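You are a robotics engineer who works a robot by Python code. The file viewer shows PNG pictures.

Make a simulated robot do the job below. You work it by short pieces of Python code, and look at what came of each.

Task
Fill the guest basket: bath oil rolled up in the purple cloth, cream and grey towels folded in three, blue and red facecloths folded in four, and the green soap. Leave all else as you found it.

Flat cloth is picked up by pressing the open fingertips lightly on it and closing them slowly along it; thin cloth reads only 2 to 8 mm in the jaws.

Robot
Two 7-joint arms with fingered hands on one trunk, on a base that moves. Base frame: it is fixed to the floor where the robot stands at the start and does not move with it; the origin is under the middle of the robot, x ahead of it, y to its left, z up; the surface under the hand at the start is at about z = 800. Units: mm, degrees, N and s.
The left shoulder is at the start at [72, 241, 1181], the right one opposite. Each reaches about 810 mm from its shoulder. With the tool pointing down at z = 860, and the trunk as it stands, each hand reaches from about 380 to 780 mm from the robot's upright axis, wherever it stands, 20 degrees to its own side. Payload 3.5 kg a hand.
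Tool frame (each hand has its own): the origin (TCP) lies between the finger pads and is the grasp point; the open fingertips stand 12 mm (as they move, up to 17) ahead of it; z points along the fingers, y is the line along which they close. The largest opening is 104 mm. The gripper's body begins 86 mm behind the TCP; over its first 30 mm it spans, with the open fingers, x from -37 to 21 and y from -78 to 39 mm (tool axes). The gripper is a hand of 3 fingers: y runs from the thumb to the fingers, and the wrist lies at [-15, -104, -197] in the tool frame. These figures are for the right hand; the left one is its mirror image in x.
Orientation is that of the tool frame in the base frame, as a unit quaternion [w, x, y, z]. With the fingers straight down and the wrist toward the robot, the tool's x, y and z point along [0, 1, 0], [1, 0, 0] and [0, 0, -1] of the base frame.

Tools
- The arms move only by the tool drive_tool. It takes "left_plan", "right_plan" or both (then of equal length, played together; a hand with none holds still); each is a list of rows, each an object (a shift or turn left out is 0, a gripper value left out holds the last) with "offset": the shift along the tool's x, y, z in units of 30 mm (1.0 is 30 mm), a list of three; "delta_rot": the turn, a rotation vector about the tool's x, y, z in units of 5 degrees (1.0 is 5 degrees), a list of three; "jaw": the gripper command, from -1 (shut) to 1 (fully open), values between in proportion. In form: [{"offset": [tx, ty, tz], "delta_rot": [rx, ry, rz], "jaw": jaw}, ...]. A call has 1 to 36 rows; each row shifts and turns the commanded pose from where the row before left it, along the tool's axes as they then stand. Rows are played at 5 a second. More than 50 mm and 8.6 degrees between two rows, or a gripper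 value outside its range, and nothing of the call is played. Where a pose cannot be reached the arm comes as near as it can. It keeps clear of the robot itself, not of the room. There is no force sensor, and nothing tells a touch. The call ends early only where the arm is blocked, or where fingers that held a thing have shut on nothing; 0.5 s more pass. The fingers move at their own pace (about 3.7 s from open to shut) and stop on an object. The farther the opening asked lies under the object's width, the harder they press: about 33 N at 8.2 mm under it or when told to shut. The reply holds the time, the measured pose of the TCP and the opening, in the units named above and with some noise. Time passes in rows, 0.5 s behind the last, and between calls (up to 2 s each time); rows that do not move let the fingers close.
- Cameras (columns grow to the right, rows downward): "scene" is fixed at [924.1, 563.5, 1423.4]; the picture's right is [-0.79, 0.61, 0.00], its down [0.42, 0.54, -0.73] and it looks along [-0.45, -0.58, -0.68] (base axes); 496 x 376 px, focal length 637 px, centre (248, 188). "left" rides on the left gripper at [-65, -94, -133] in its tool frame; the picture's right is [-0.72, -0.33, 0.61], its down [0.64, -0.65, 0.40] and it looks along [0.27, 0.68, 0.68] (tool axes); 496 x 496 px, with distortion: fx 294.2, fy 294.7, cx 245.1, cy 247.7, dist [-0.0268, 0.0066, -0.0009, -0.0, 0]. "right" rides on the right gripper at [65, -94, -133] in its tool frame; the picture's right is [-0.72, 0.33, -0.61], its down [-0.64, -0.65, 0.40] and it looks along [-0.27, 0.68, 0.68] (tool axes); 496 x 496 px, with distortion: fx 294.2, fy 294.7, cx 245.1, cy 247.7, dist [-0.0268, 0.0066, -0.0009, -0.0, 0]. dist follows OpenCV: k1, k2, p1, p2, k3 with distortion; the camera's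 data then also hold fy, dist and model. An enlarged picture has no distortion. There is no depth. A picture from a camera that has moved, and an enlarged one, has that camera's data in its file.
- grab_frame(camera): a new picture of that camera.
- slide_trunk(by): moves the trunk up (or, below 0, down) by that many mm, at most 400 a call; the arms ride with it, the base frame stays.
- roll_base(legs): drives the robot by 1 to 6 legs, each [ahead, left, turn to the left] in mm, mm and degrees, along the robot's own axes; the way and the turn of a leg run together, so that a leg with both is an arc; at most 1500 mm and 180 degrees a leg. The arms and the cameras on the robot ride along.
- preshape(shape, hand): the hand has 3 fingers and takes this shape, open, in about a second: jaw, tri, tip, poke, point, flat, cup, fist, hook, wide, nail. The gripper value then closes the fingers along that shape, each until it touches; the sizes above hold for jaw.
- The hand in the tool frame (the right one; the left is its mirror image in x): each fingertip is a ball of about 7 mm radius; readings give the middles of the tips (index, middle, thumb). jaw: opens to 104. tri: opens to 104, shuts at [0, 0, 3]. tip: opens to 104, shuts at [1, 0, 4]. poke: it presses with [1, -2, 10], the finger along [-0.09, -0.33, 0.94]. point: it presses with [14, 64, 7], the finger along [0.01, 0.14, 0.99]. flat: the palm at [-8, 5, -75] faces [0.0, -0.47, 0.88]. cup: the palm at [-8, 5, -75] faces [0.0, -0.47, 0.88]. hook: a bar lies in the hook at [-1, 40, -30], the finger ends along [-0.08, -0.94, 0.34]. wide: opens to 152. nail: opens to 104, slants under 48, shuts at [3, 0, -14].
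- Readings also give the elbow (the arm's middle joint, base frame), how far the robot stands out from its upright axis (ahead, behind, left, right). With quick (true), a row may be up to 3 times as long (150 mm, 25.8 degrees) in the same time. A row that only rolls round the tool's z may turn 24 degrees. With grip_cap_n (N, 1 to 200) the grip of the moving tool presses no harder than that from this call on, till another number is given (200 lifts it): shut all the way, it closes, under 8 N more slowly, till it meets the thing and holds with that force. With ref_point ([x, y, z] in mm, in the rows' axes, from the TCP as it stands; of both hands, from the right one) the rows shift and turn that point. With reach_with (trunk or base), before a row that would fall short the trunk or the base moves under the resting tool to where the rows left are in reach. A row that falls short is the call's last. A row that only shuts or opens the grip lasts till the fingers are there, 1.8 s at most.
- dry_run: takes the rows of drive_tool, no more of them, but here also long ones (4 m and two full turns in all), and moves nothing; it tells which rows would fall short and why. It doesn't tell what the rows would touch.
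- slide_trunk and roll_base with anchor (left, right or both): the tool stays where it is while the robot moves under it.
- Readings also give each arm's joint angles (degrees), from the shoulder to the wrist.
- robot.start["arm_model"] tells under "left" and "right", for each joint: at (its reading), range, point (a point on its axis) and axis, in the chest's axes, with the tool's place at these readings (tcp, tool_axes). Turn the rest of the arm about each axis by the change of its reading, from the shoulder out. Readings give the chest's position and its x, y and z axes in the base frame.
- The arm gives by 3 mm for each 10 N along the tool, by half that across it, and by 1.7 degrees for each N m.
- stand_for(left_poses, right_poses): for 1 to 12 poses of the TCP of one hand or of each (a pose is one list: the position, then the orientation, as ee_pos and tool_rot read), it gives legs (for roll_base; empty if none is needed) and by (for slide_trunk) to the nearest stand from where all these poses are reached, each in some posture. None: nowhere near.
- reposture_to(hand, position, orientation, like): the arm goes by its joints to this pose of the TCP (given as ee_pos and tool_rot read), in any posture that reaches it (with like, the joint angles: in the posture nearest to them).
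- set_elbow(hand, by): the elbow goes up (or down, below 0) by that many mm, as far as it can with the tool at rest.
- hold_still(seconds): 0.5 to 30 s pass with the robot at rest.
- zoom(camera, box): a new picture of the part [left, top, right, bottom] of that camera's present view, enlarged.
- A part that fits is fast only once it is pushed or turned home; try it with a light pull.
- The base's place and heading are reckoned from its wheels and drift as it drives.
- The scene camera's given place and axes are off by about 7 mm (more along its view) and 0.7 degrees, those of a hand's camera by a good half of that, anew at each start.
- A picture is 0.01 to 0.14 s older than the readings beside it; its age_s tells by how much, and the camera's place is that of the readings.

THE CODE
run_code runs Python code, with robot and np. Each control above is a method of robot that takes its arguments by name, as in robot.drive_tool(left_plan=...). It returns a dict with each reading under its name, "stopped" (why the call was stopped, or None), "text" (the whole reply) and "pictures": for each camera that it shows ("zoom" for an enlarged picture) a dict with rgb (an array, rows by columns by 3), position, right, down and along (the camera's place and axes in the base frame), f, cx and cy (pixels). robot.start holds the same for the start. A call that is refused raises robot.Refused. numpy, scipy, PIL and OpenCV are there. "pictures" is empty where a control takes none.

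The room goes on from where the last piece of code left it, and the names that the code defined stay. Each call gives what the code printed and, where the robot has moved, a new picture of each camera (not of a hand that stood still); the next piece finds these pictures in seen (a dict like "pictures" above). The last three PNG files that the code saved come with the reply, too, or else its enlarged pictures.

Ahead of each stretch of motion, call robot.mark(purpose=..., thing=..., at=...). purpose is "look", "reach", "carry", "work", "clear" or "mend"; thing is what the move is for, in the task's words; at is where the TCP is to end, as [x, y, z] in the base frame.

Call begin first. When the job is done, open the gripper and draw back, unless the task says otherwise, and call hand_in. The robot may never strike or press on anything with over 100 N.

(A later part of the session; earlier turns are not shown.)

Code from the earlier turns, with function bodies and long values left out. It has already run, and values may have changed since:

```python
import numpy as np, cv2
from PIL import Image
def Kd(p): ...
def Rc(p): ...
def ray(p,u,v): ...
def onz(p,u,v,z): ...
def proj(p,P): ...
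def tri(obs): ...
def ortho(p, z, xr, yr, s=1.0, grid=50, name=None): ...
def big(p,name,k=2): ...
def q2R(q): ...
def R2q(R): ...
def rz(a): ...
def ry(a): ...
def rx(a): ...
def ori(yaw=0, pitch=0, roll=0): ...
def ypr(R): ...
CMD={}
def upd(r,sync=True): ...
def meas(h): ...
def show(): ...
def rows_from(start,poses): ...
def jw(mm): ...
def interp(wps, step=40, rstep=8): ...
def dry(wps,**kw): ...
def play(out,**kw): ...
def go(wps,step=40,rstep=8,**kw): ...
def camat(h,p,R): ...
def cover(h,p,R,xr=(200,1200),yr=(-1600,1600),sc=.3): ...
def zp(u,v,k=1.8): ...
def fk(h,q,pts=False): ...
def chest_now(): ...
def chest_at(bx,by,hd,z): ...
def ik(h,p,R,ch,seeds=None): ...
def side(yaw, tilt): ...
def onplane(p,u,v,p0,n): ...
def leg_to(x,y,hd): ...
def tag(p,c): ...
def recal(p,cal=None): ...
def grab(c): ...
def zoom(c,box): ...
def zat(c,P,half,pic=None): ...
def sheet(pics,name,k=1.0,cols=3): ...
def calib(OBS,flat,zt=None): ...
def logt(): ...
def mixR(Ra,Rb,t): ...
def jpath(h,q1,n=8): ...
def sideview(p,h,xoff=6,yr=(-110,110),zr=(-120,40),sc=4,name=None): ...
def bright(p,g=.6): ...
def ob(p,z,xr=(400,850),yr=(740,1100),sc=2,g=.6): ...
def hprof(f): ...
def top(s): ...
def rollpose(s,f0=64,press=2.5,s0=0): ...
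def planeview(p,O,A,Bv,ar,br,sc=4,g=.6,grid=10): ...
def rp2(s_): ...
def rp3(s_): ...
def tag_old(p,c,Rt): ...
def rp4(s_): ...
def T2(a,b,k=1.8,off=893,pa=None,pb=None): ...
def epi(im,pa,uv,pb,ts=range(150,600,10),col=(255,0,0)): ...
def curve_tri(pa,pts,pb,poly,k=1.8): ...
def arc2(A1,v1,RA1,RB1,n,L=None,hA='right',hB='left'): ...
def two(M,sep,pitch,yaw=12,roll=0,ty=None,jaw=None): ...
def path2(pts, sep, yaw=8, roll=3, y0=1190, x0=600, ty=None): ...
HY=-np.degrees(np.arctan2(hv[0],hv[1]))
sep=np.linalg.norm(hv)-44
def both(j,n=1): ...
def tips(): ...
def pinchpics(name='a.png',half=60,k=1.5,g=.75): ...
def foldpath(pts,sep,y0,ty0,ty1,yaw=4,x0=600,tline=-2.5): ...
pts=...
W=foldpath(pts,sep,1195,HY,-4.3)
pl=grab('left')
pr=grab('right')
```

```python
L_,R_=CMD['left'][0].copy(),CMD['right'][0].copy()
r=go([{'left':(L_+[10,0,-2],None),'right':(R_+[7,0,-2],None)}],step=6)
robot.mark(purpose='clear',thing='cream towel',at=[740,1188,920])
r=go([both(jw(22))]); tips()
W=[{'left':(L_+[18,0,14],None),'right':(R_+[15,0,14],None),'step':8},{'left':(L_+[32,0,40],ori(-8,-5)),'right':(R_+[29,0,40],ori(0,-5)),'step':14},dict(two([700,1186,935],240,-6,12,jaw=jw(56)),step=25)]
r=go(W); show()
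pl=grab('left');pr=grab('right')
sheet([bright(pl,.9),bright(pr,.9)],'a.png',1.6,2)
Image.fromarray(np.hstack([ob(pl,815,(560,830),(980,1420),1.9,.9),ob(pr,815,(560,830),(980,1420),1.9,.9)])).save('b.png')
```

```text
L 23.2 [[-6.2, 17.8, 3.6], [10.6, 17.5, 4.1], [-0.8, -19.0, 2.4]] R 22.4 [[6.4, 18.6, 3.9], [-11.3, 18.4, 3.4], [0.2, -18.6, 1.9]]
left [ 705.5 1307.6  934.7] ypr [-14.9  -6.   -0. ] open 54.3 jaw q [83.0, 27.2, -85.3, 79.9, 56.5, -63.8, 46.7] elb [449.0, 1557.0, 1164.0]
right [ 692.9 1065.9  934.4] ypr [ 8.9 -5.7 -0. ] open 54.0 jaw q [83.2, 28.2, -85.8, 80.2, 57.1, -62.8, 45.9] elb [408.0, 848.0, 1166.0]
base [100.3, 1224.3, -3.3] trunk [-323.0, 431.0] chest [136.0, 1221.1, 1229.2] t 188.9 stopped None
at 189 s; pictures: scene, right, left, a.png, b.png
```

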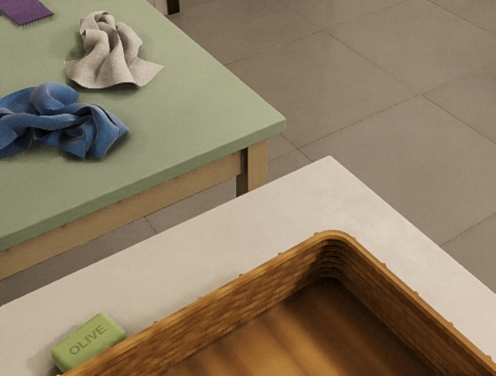

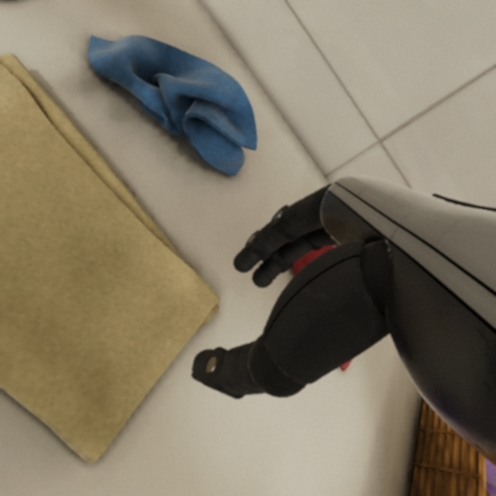

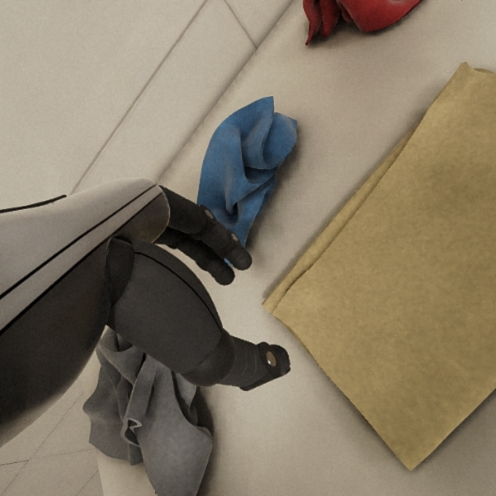

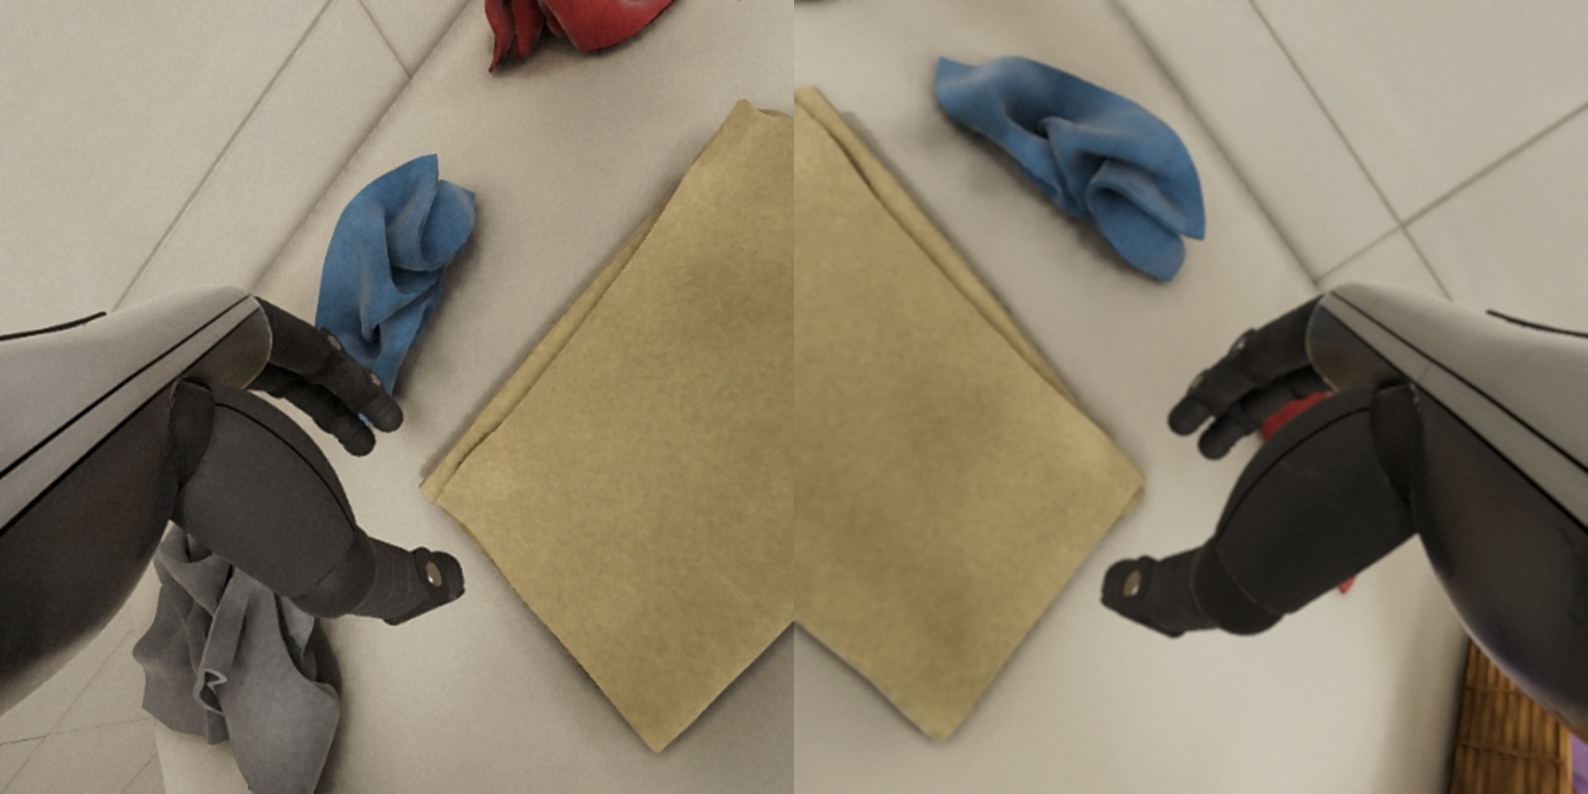

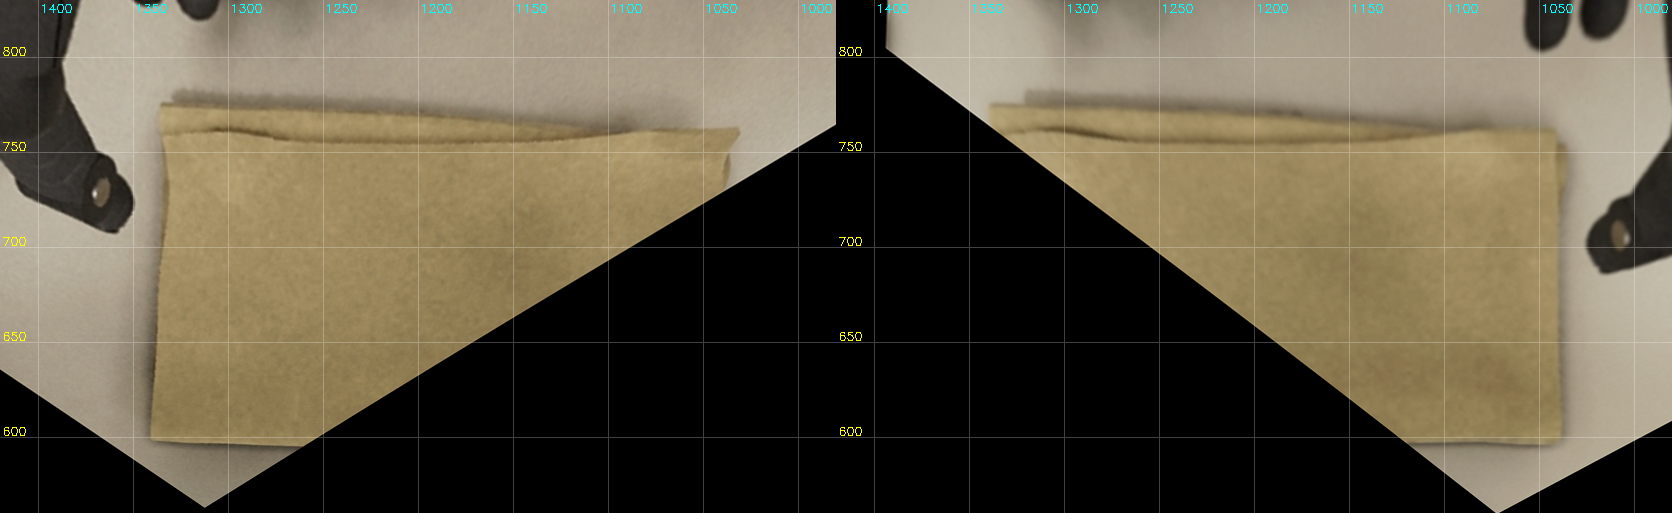

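```python
robot.mark(purpose='reach',thing='folded cream towel',at=[755,1188,817])
r=upd(robot.roll_base(legs=[leg_to(200,1205,-3)])); show()
pl=grab('left');pr=grab('right')
Image.fromarray(np.hstack([ob(pl,812,(660,830),(980,1420),1.9,.9),ob(pr,812,(660,830),(980,1420),1.9,.9)])).save('b.png')
```

```text
left [ 803.9 1290.8  935.1] ypr [-14.6  -6.   -0. ] open 54.3 jaw q [83.0, 27.2, -85.3, 79.9, 56.5, -63.9, 46.8] elb [546.9, 1539.0, 1164.0]
right [ 793.2 1049.9  934.5] ypr [ 9.3 -5.7  0.1] open 54.0 jaw q [83.2, 28.1, -85.8, 80.0, 57.2, -62.7, 45.8] elb [510.0, 830.0, 1166.0]
base [200.3, 1202.7, -2.9] trunk [-323.0, 431.0] chest [235.1, 1201.8, 1229.2] t 190.5 stopped None
at 191 s; pictures: scene, right, left, b.png
```

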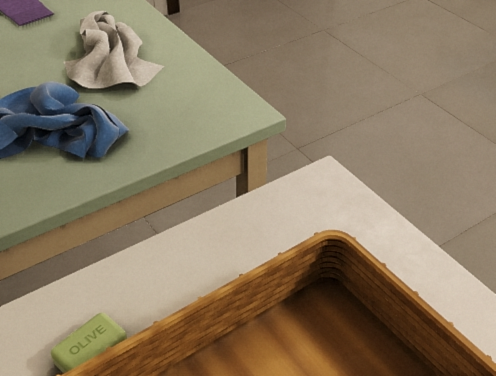

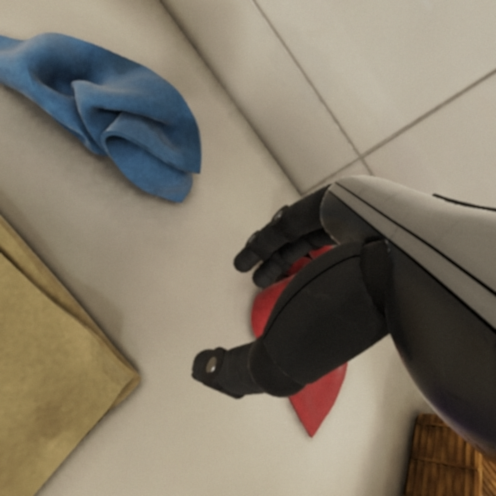

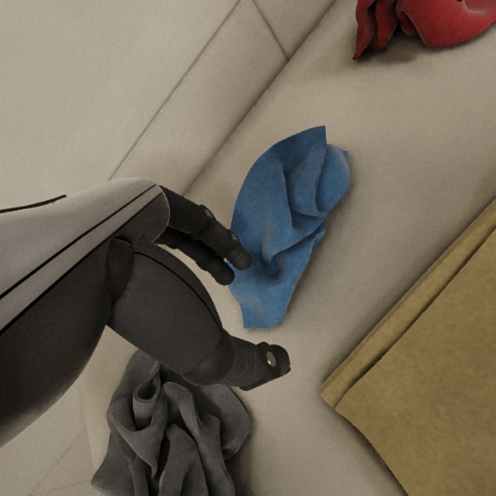

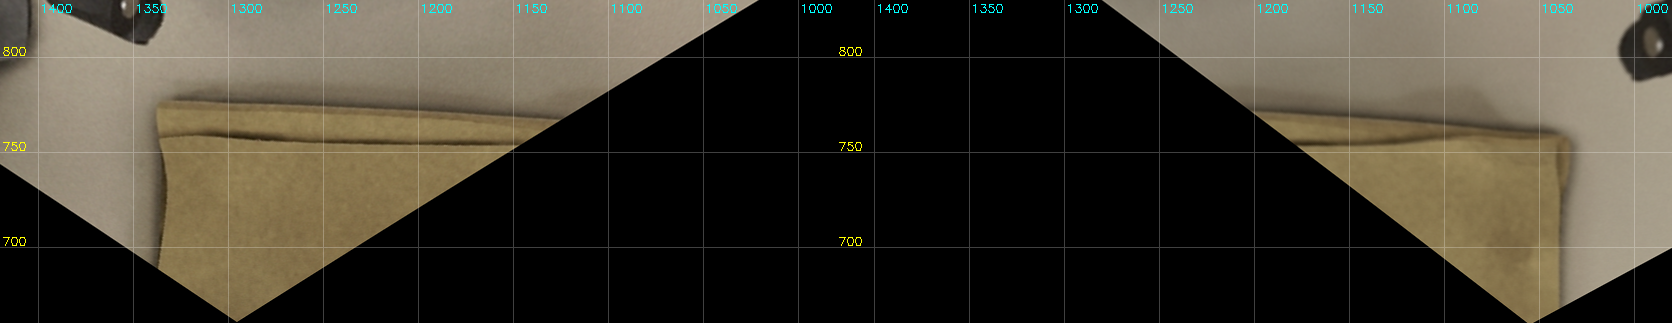

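```python
Z6={'blueL':zat('left',[930,1250,820],150,pl),'blueR':zat('right',[930,1250,820],150,pr)}
PY=-3.6;pd=rz(PY)[:,0];ap=np.array([768.5,1185.5,0]);sepP=236
Mq=ap-pd*15.5
W=[two(Mq+[0,0,860],sepP,-10,4,0,PY,jw(50)),two(Mq+[0,0,828],sepP,-10,4,0,PY)]
print(dry(W+[two(Mq+[0,0,816.5],sepP,-10,4,0,PY)]))
r=go(W,step=25,grip_cap_n=18)
r=go([two(Mq+[0,0,816.5],sepP,-10,4,0,PY)],step=4); show(); tips(); pinchpics('a.png',70)
```

```text
every row is in reach
left fingertips at the last pose, as now bent (base frame): [[793.0, 1294.0, 806.0], [796.0, 1311.0, 806.0], [725.0, 1310.0, 820.0]]
right fingertips at the last pose, as now bent (base frame): [[780.0, 1075.0, 806.0], [780.0, 1058.0, 807.0], [710.0, 1069.0, 820.0]]
left [ 761.3 1304.3  817.4] ypr [-7.6 -9.8  0.1] open 49.8 jaw q [71.8, 27.0, -90.1, 79.3, 46.1, -59.3, 59.6] elb [530.0, 1539.0, 1110.0]
right [ 747.  1068.4  817.6] ypr [ 0.7 -9.8  0.1] open 49.8 jaw q [72.0, 24.0, -90.5, 78.5, 45.1, -61.0, 62.9] elb [500.0, 851.0, 1108.0]
base [200.6, 1202.7, -2.9] trunk [-323.0, 431.0] chest [235.6, 1201.7, 1228.9] t 193.4 stopped None
L 49.8 [[-5.6, 31.7, 3.4], [11.0, 32.2, 3.9], [0.4, -33.3, 2.8]] R 49.8 [[6.4, 31.8, 4.2], [-11.0, 33.0, 3.7], [-0.3, -32.8, 3.7]]
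at 193 s; pictures: scene, right, left, a.png
```

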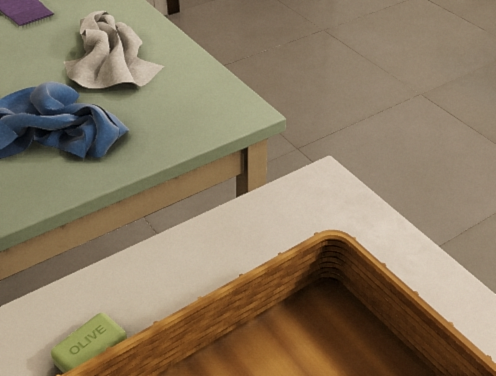

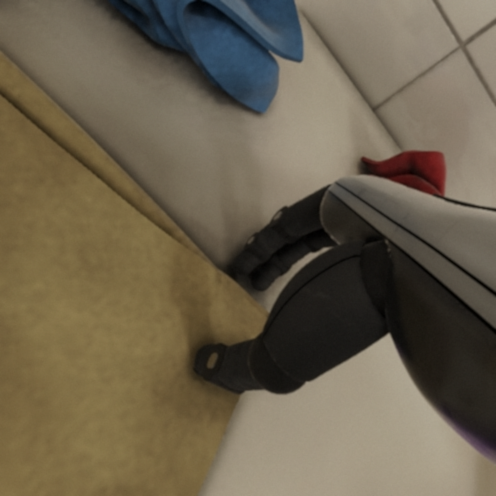

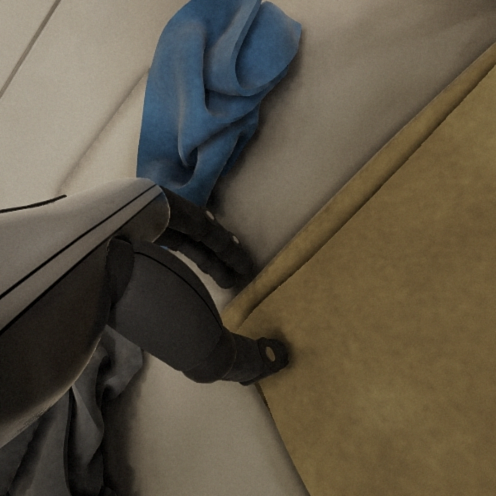

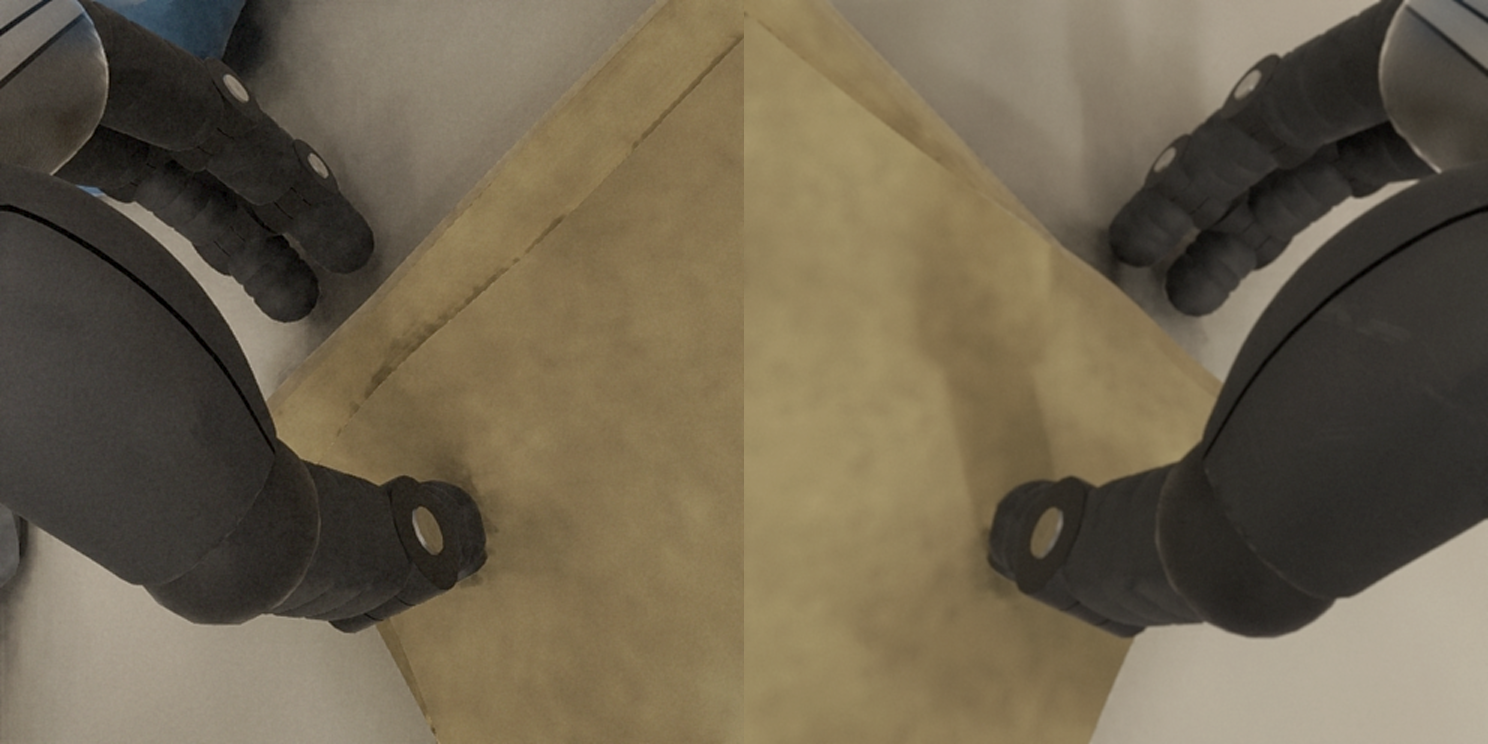

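```python
W=[two(Mq-pd*(19*t)+[0,0,816.3+1.5*t],sepP,-10,4,0,PY,-1) for t in np.linspace(0,1,7)[1:]]+[both(-1,2)]
r=go(W); tips(); pinchpics('a.png',70)
```

```text
L 0.0 [[-6.7, 3.9, 5.5], [10.9, 5.2, 6.0], [1.0, -18.9, 4.1]] R 1.5 [[6.8, 7.2, 5.2], [-11.1, 5.2, 4.9], [0.1, -18.2, 4.5]]
at 196 s; pictures: scene, right, left, a.png
```

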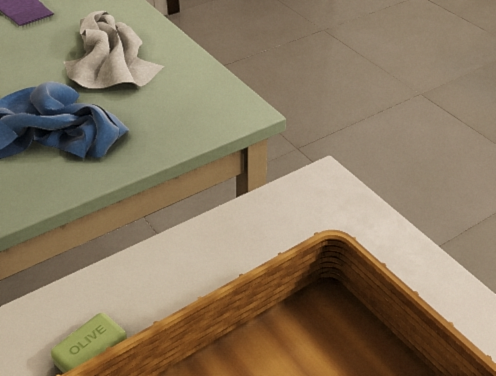

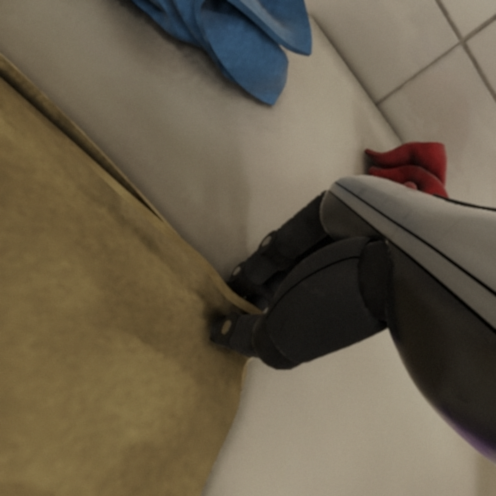

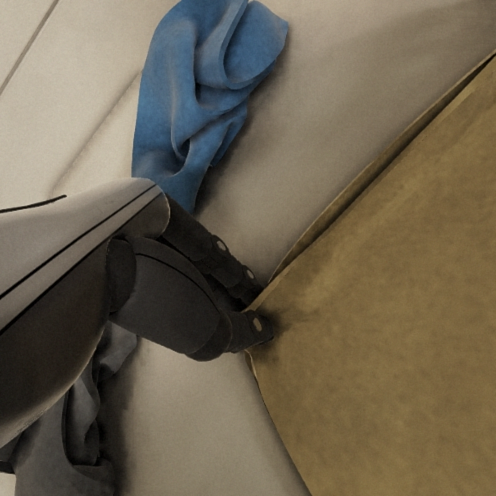

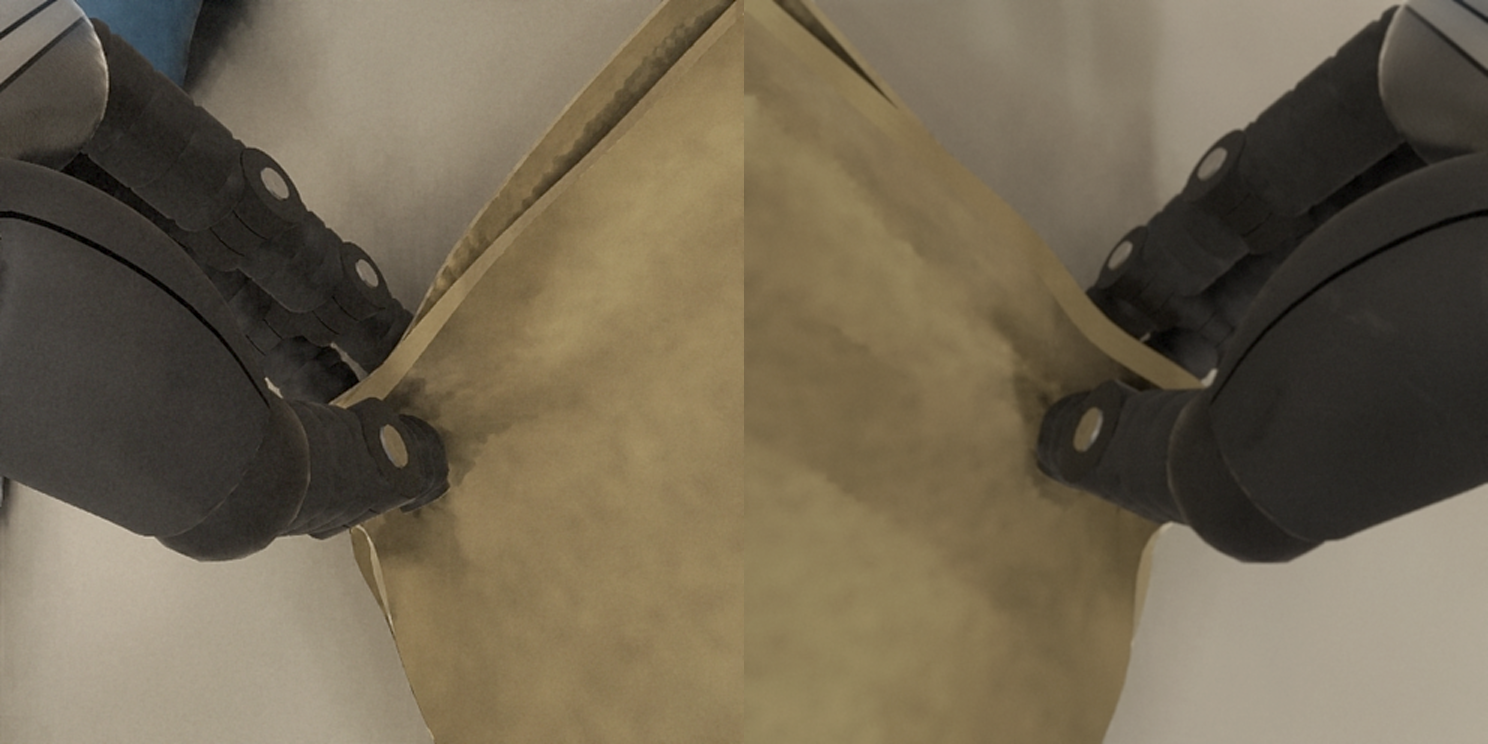

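```python
robot.mark(purpose='carry',thing='folded cream towel into the basket',at=[880,485,830])
M0=Mq-pd*19
r=go([two(M0+[0,0,832],sepP,-9,4,0,PY),two(M0-pd*12+[0,0,875],sepP,-6,4,0,PY)],step=11); tips()
pl=grab('left');pr=grab('right')
sheet([bright(pl,.75),bright(pr,.75)],'a.png',1.6,2)
Image.fromarray(np.hstack([ob(pl,803,(560,830),(980,1420),1.9,.9),ob(pr,803,(560,830),(980,1420),1.9,.9)])).save('b.png')
```

```text
L 0.0 [[-5.3, 2.3, 3.5], [11.5, 4.0, 3.7], [1.7, -13.3, 2.6]] R 0.8 [[4.8, 5.1, 4.2], [-12.1, 6.3, 5.1], [-1.1, -13.1, 3.1]]
at 198 s; pictures: scene, right, left, a.png, b.png
```

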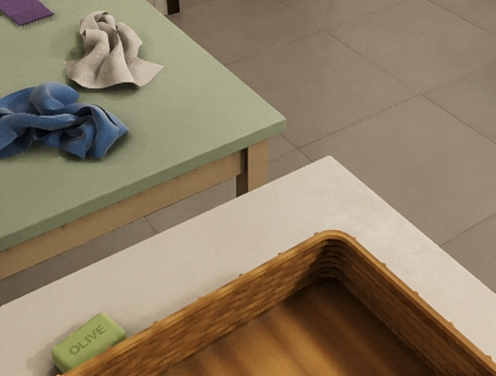

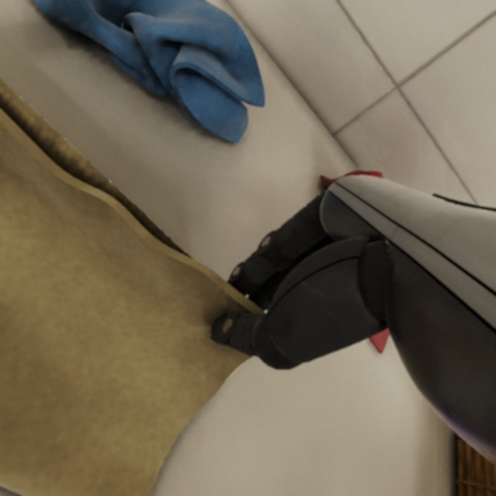

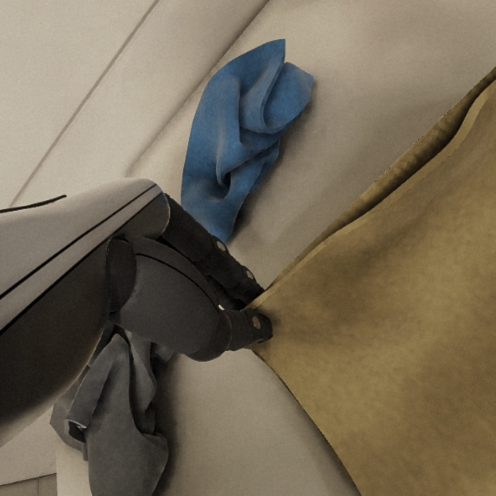

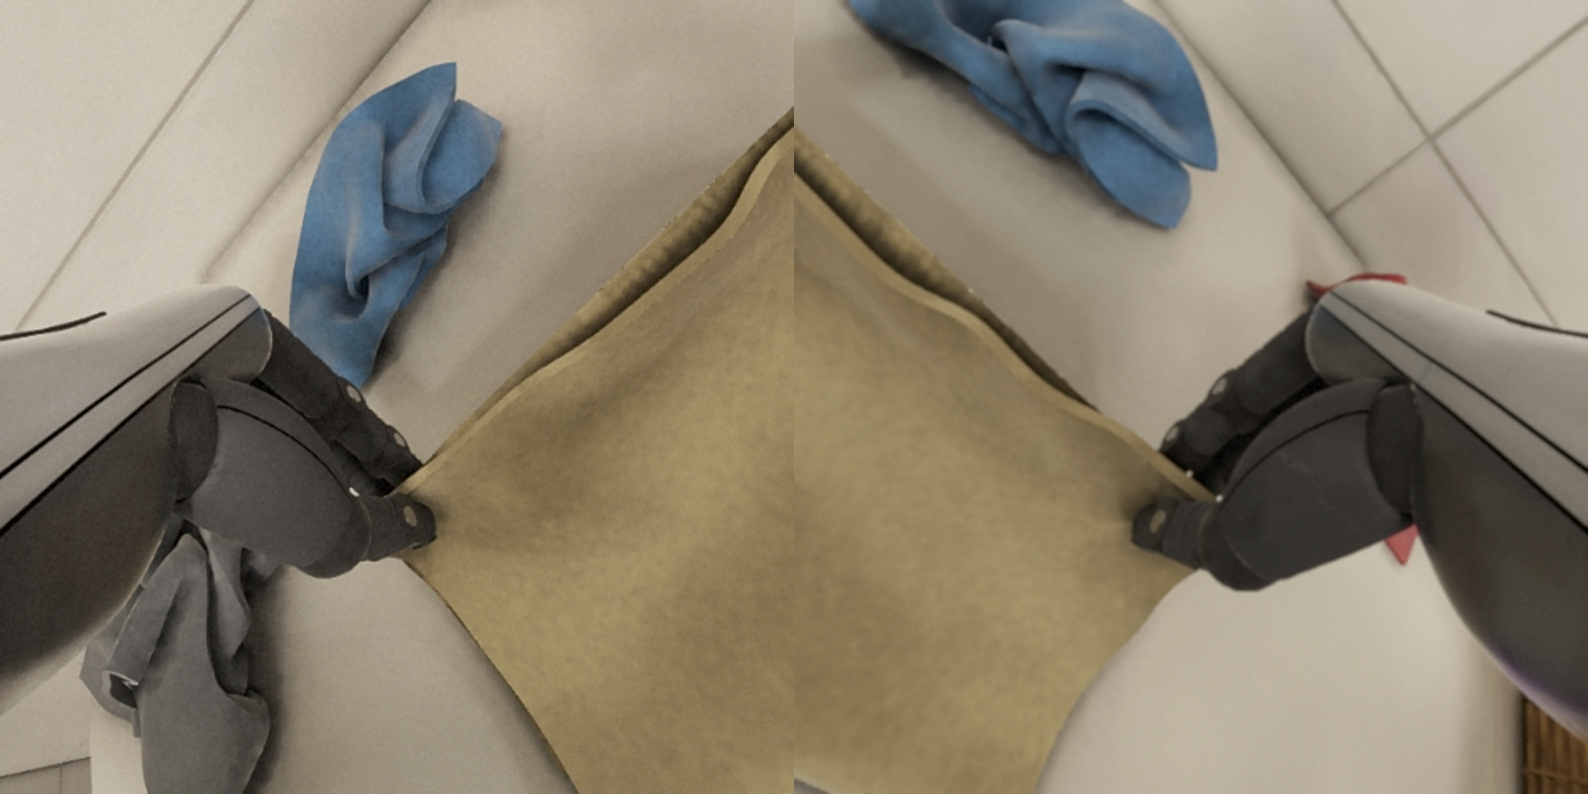

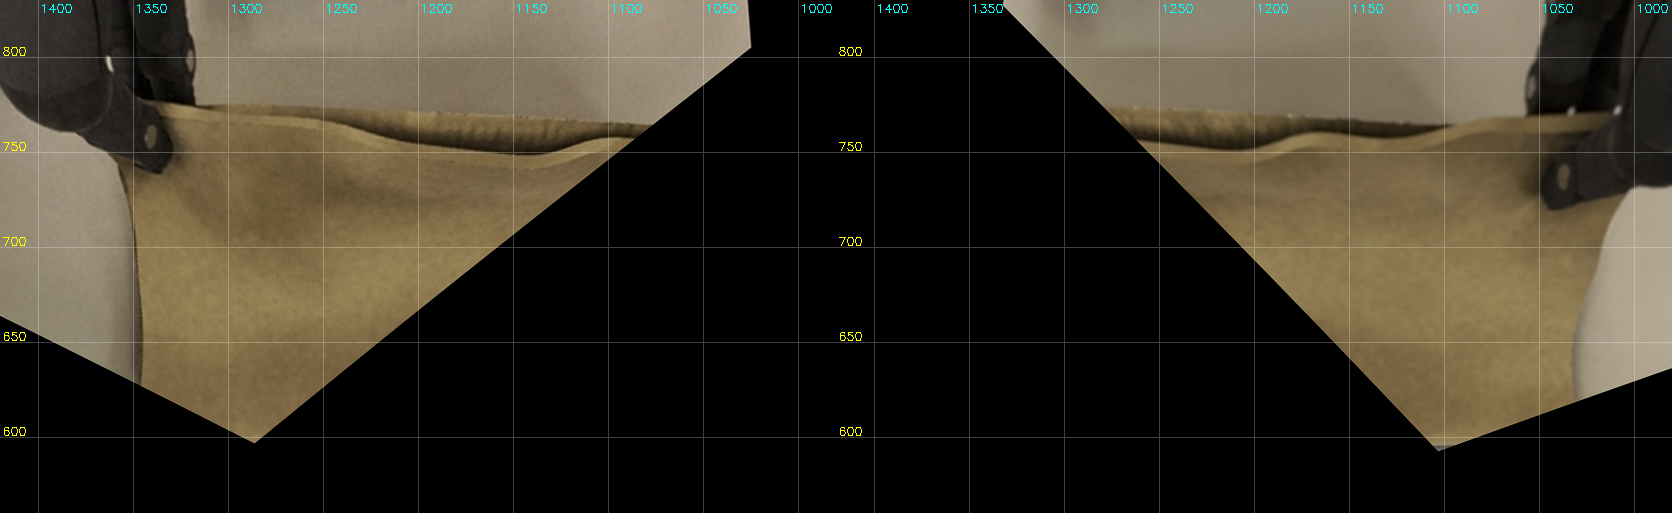

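```python
zl=zoom('left',[330,50,495,215]);zr=zoom('right',[0,70,165,235])
sheet([bright(zl,.75),bright(zr,.75)],'a.png',1.7,2)
ims=[]
for zz in(812,835,858,880):
    ims.append(np.hstack([ortho(dict(p_,rgb=bright(p_,.75)),zz,(700,790),(1100,1280),4.5,20) for p_ in(zl,zr)]))
Image.fromarray(np.vstack(ims)).save('b.png')
```

```text
at 198 s; pictures: a.png, b.png
```

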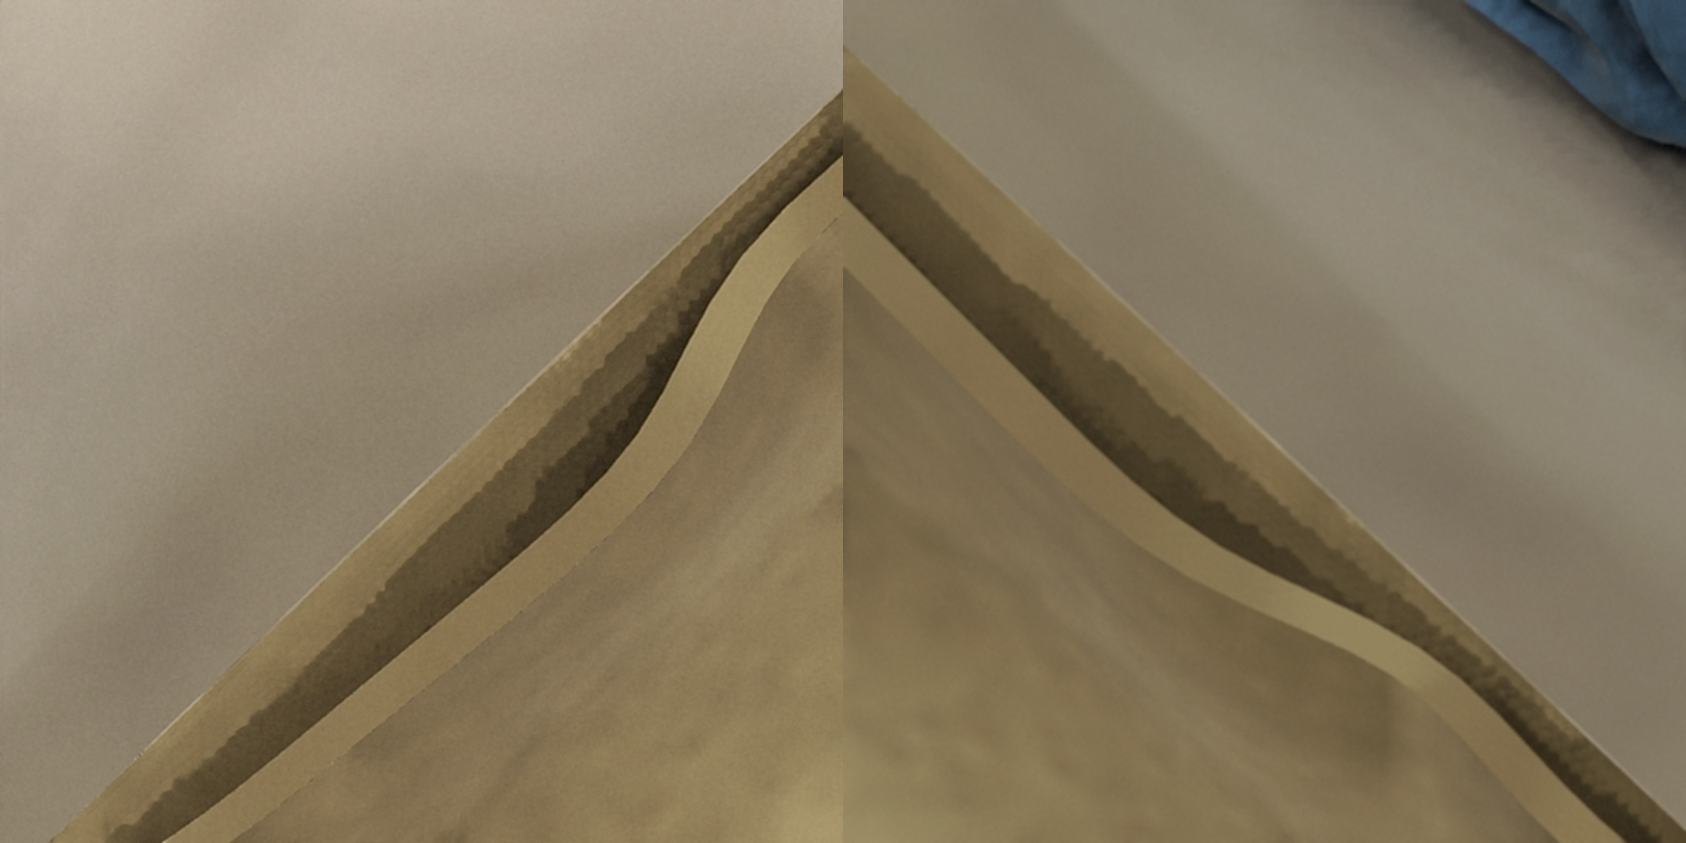

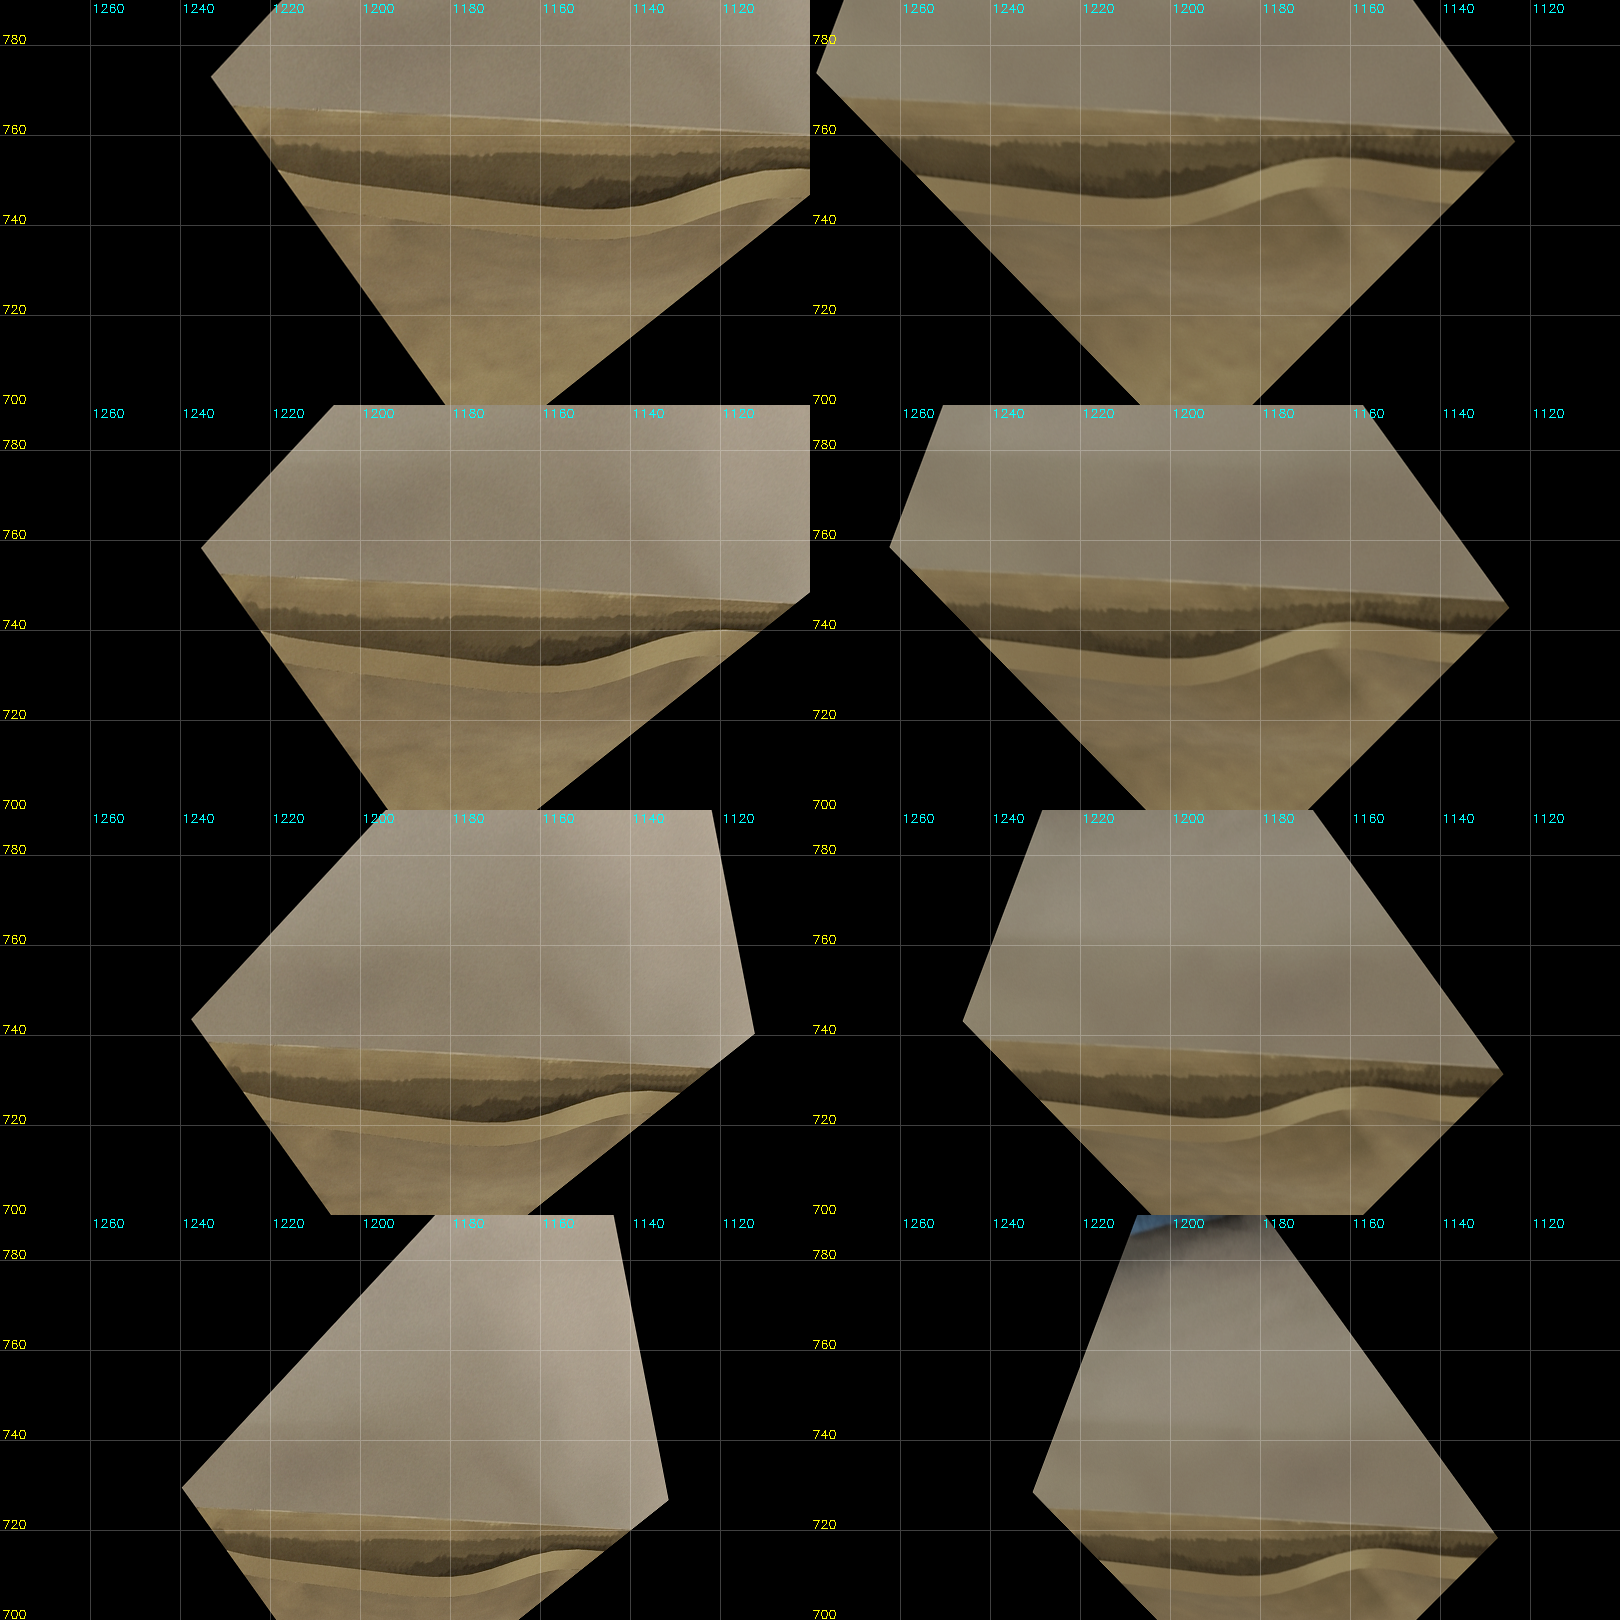

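```python
W=[two([712,1187,915],sepP,-5,4,0,PY),two([690,1188,960],sepP,-3,5,0,PY),two([680,1189,1010],sepP,0,6,0,-3),two([680,1189,1075],sepP,0,6,0,-3)]
r=go(W,step=20); tips()
pl=grab('left');pr=grab('right');sheet([bright(pl,.75),bright(pr,.75)],'a.png',1.3,2)
```

```text
L 0.0 [[-4.9, 3.1, 3.9], [11.6, 4.7, 4.1], [1.7, -13.3, 2.6]] R 0.8 [[4.8, 5.1, 4.2], [-12.1, 6.3, 5.1], [-1.1, -13.1, 3.1]]
at 201 s; pictures: scene, right, left, a.png
```

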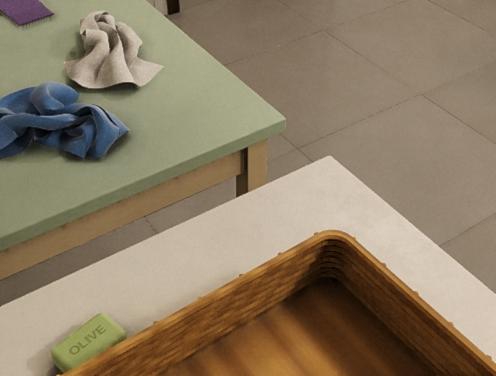

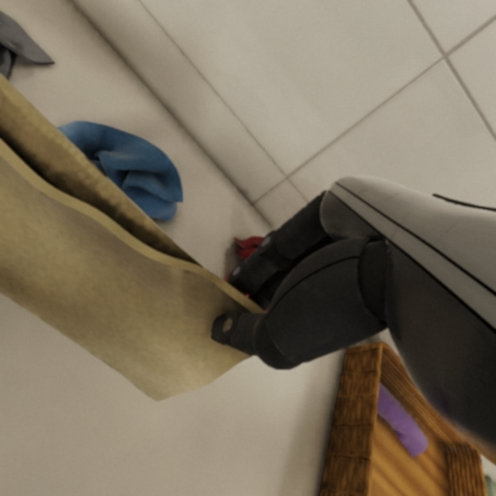

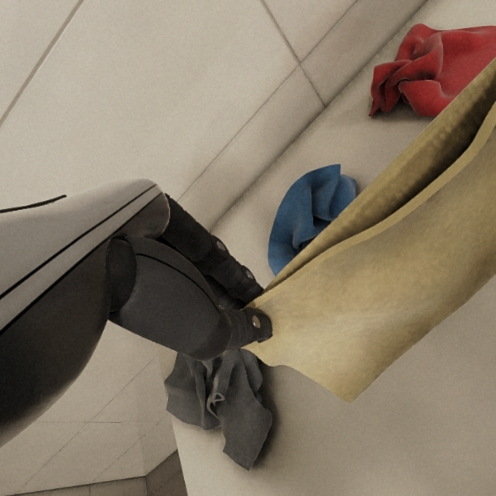

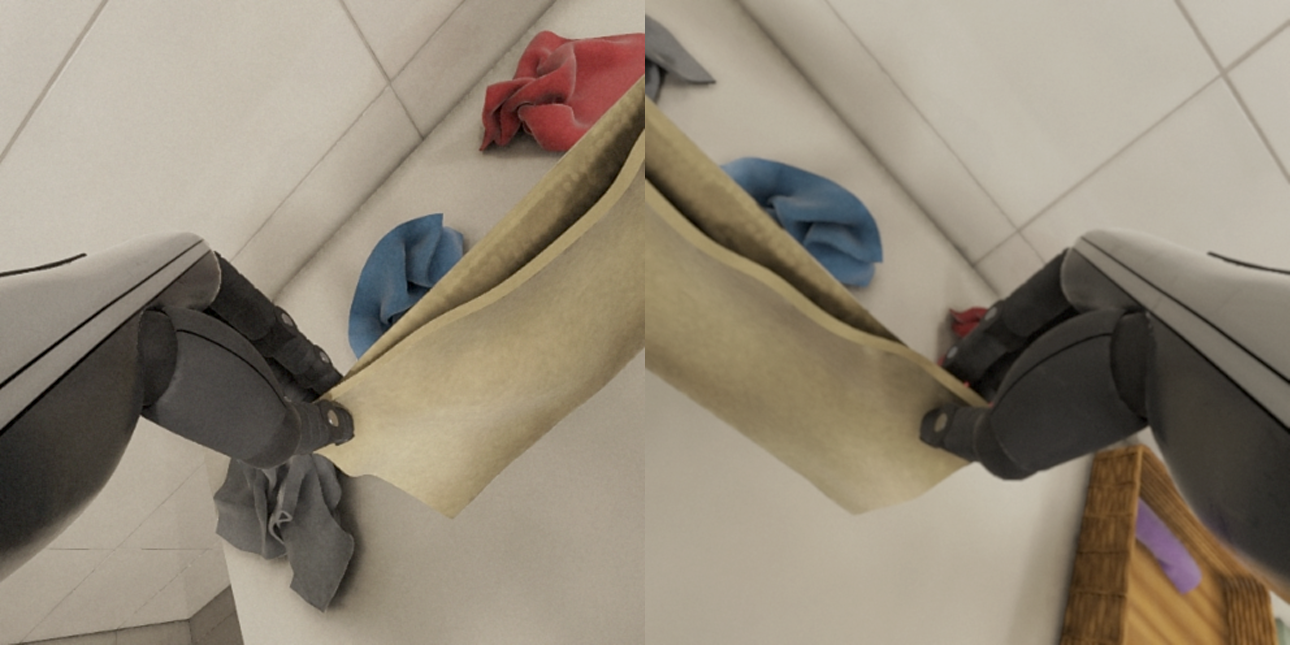

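```python
r=upd(robot.roll_base(legs=[leg_to(172,505,-2)])); show(); tips()
pl=grab('left');pr=grab('right')
Image.fromarray(np.hstack([ob(pl,890,(480,1100),(160,720),1.3,.8),ob(pr,890,(480,1100),(160,720),1.3,.8)])).save('a.png')
```

```text
left [ 662.9  604.6 1074.1] ypr [-7.9 -0.2 -0.1] open 0.0 jaw q [92.3, 40.8, -76.2, 120.5, 58.1, -89.4, 70.3] elb [494.0, 899.0, 1216.0]
right [ 654.1  369.3 1074.5] ypr [ 4.2  0.2 -0. ] open 0.8 jaw q [93.2, 37.3, -77.4, 119.5, 57.4, -90.2, 72.6] elb [476.0, 81.9, 1219.0]
base [175.9, 492.8, -2.1] trunk [-323.0, 431.0] chest [213.6, 492.5, 1228.8] t 206.0 stopped None
L 0.0 [[-4.9, 3.1, 3.9], [11.6, 4.7, 4.1], [1.7, -13.3, 2.6]] R 0.8 [[4.8, 5.1, 4.2], [-12.1, 6.3, 5.1], [-1.1, -13.1, 3.1]]
at 207 s; pictures: scene, right, left, a.png
```

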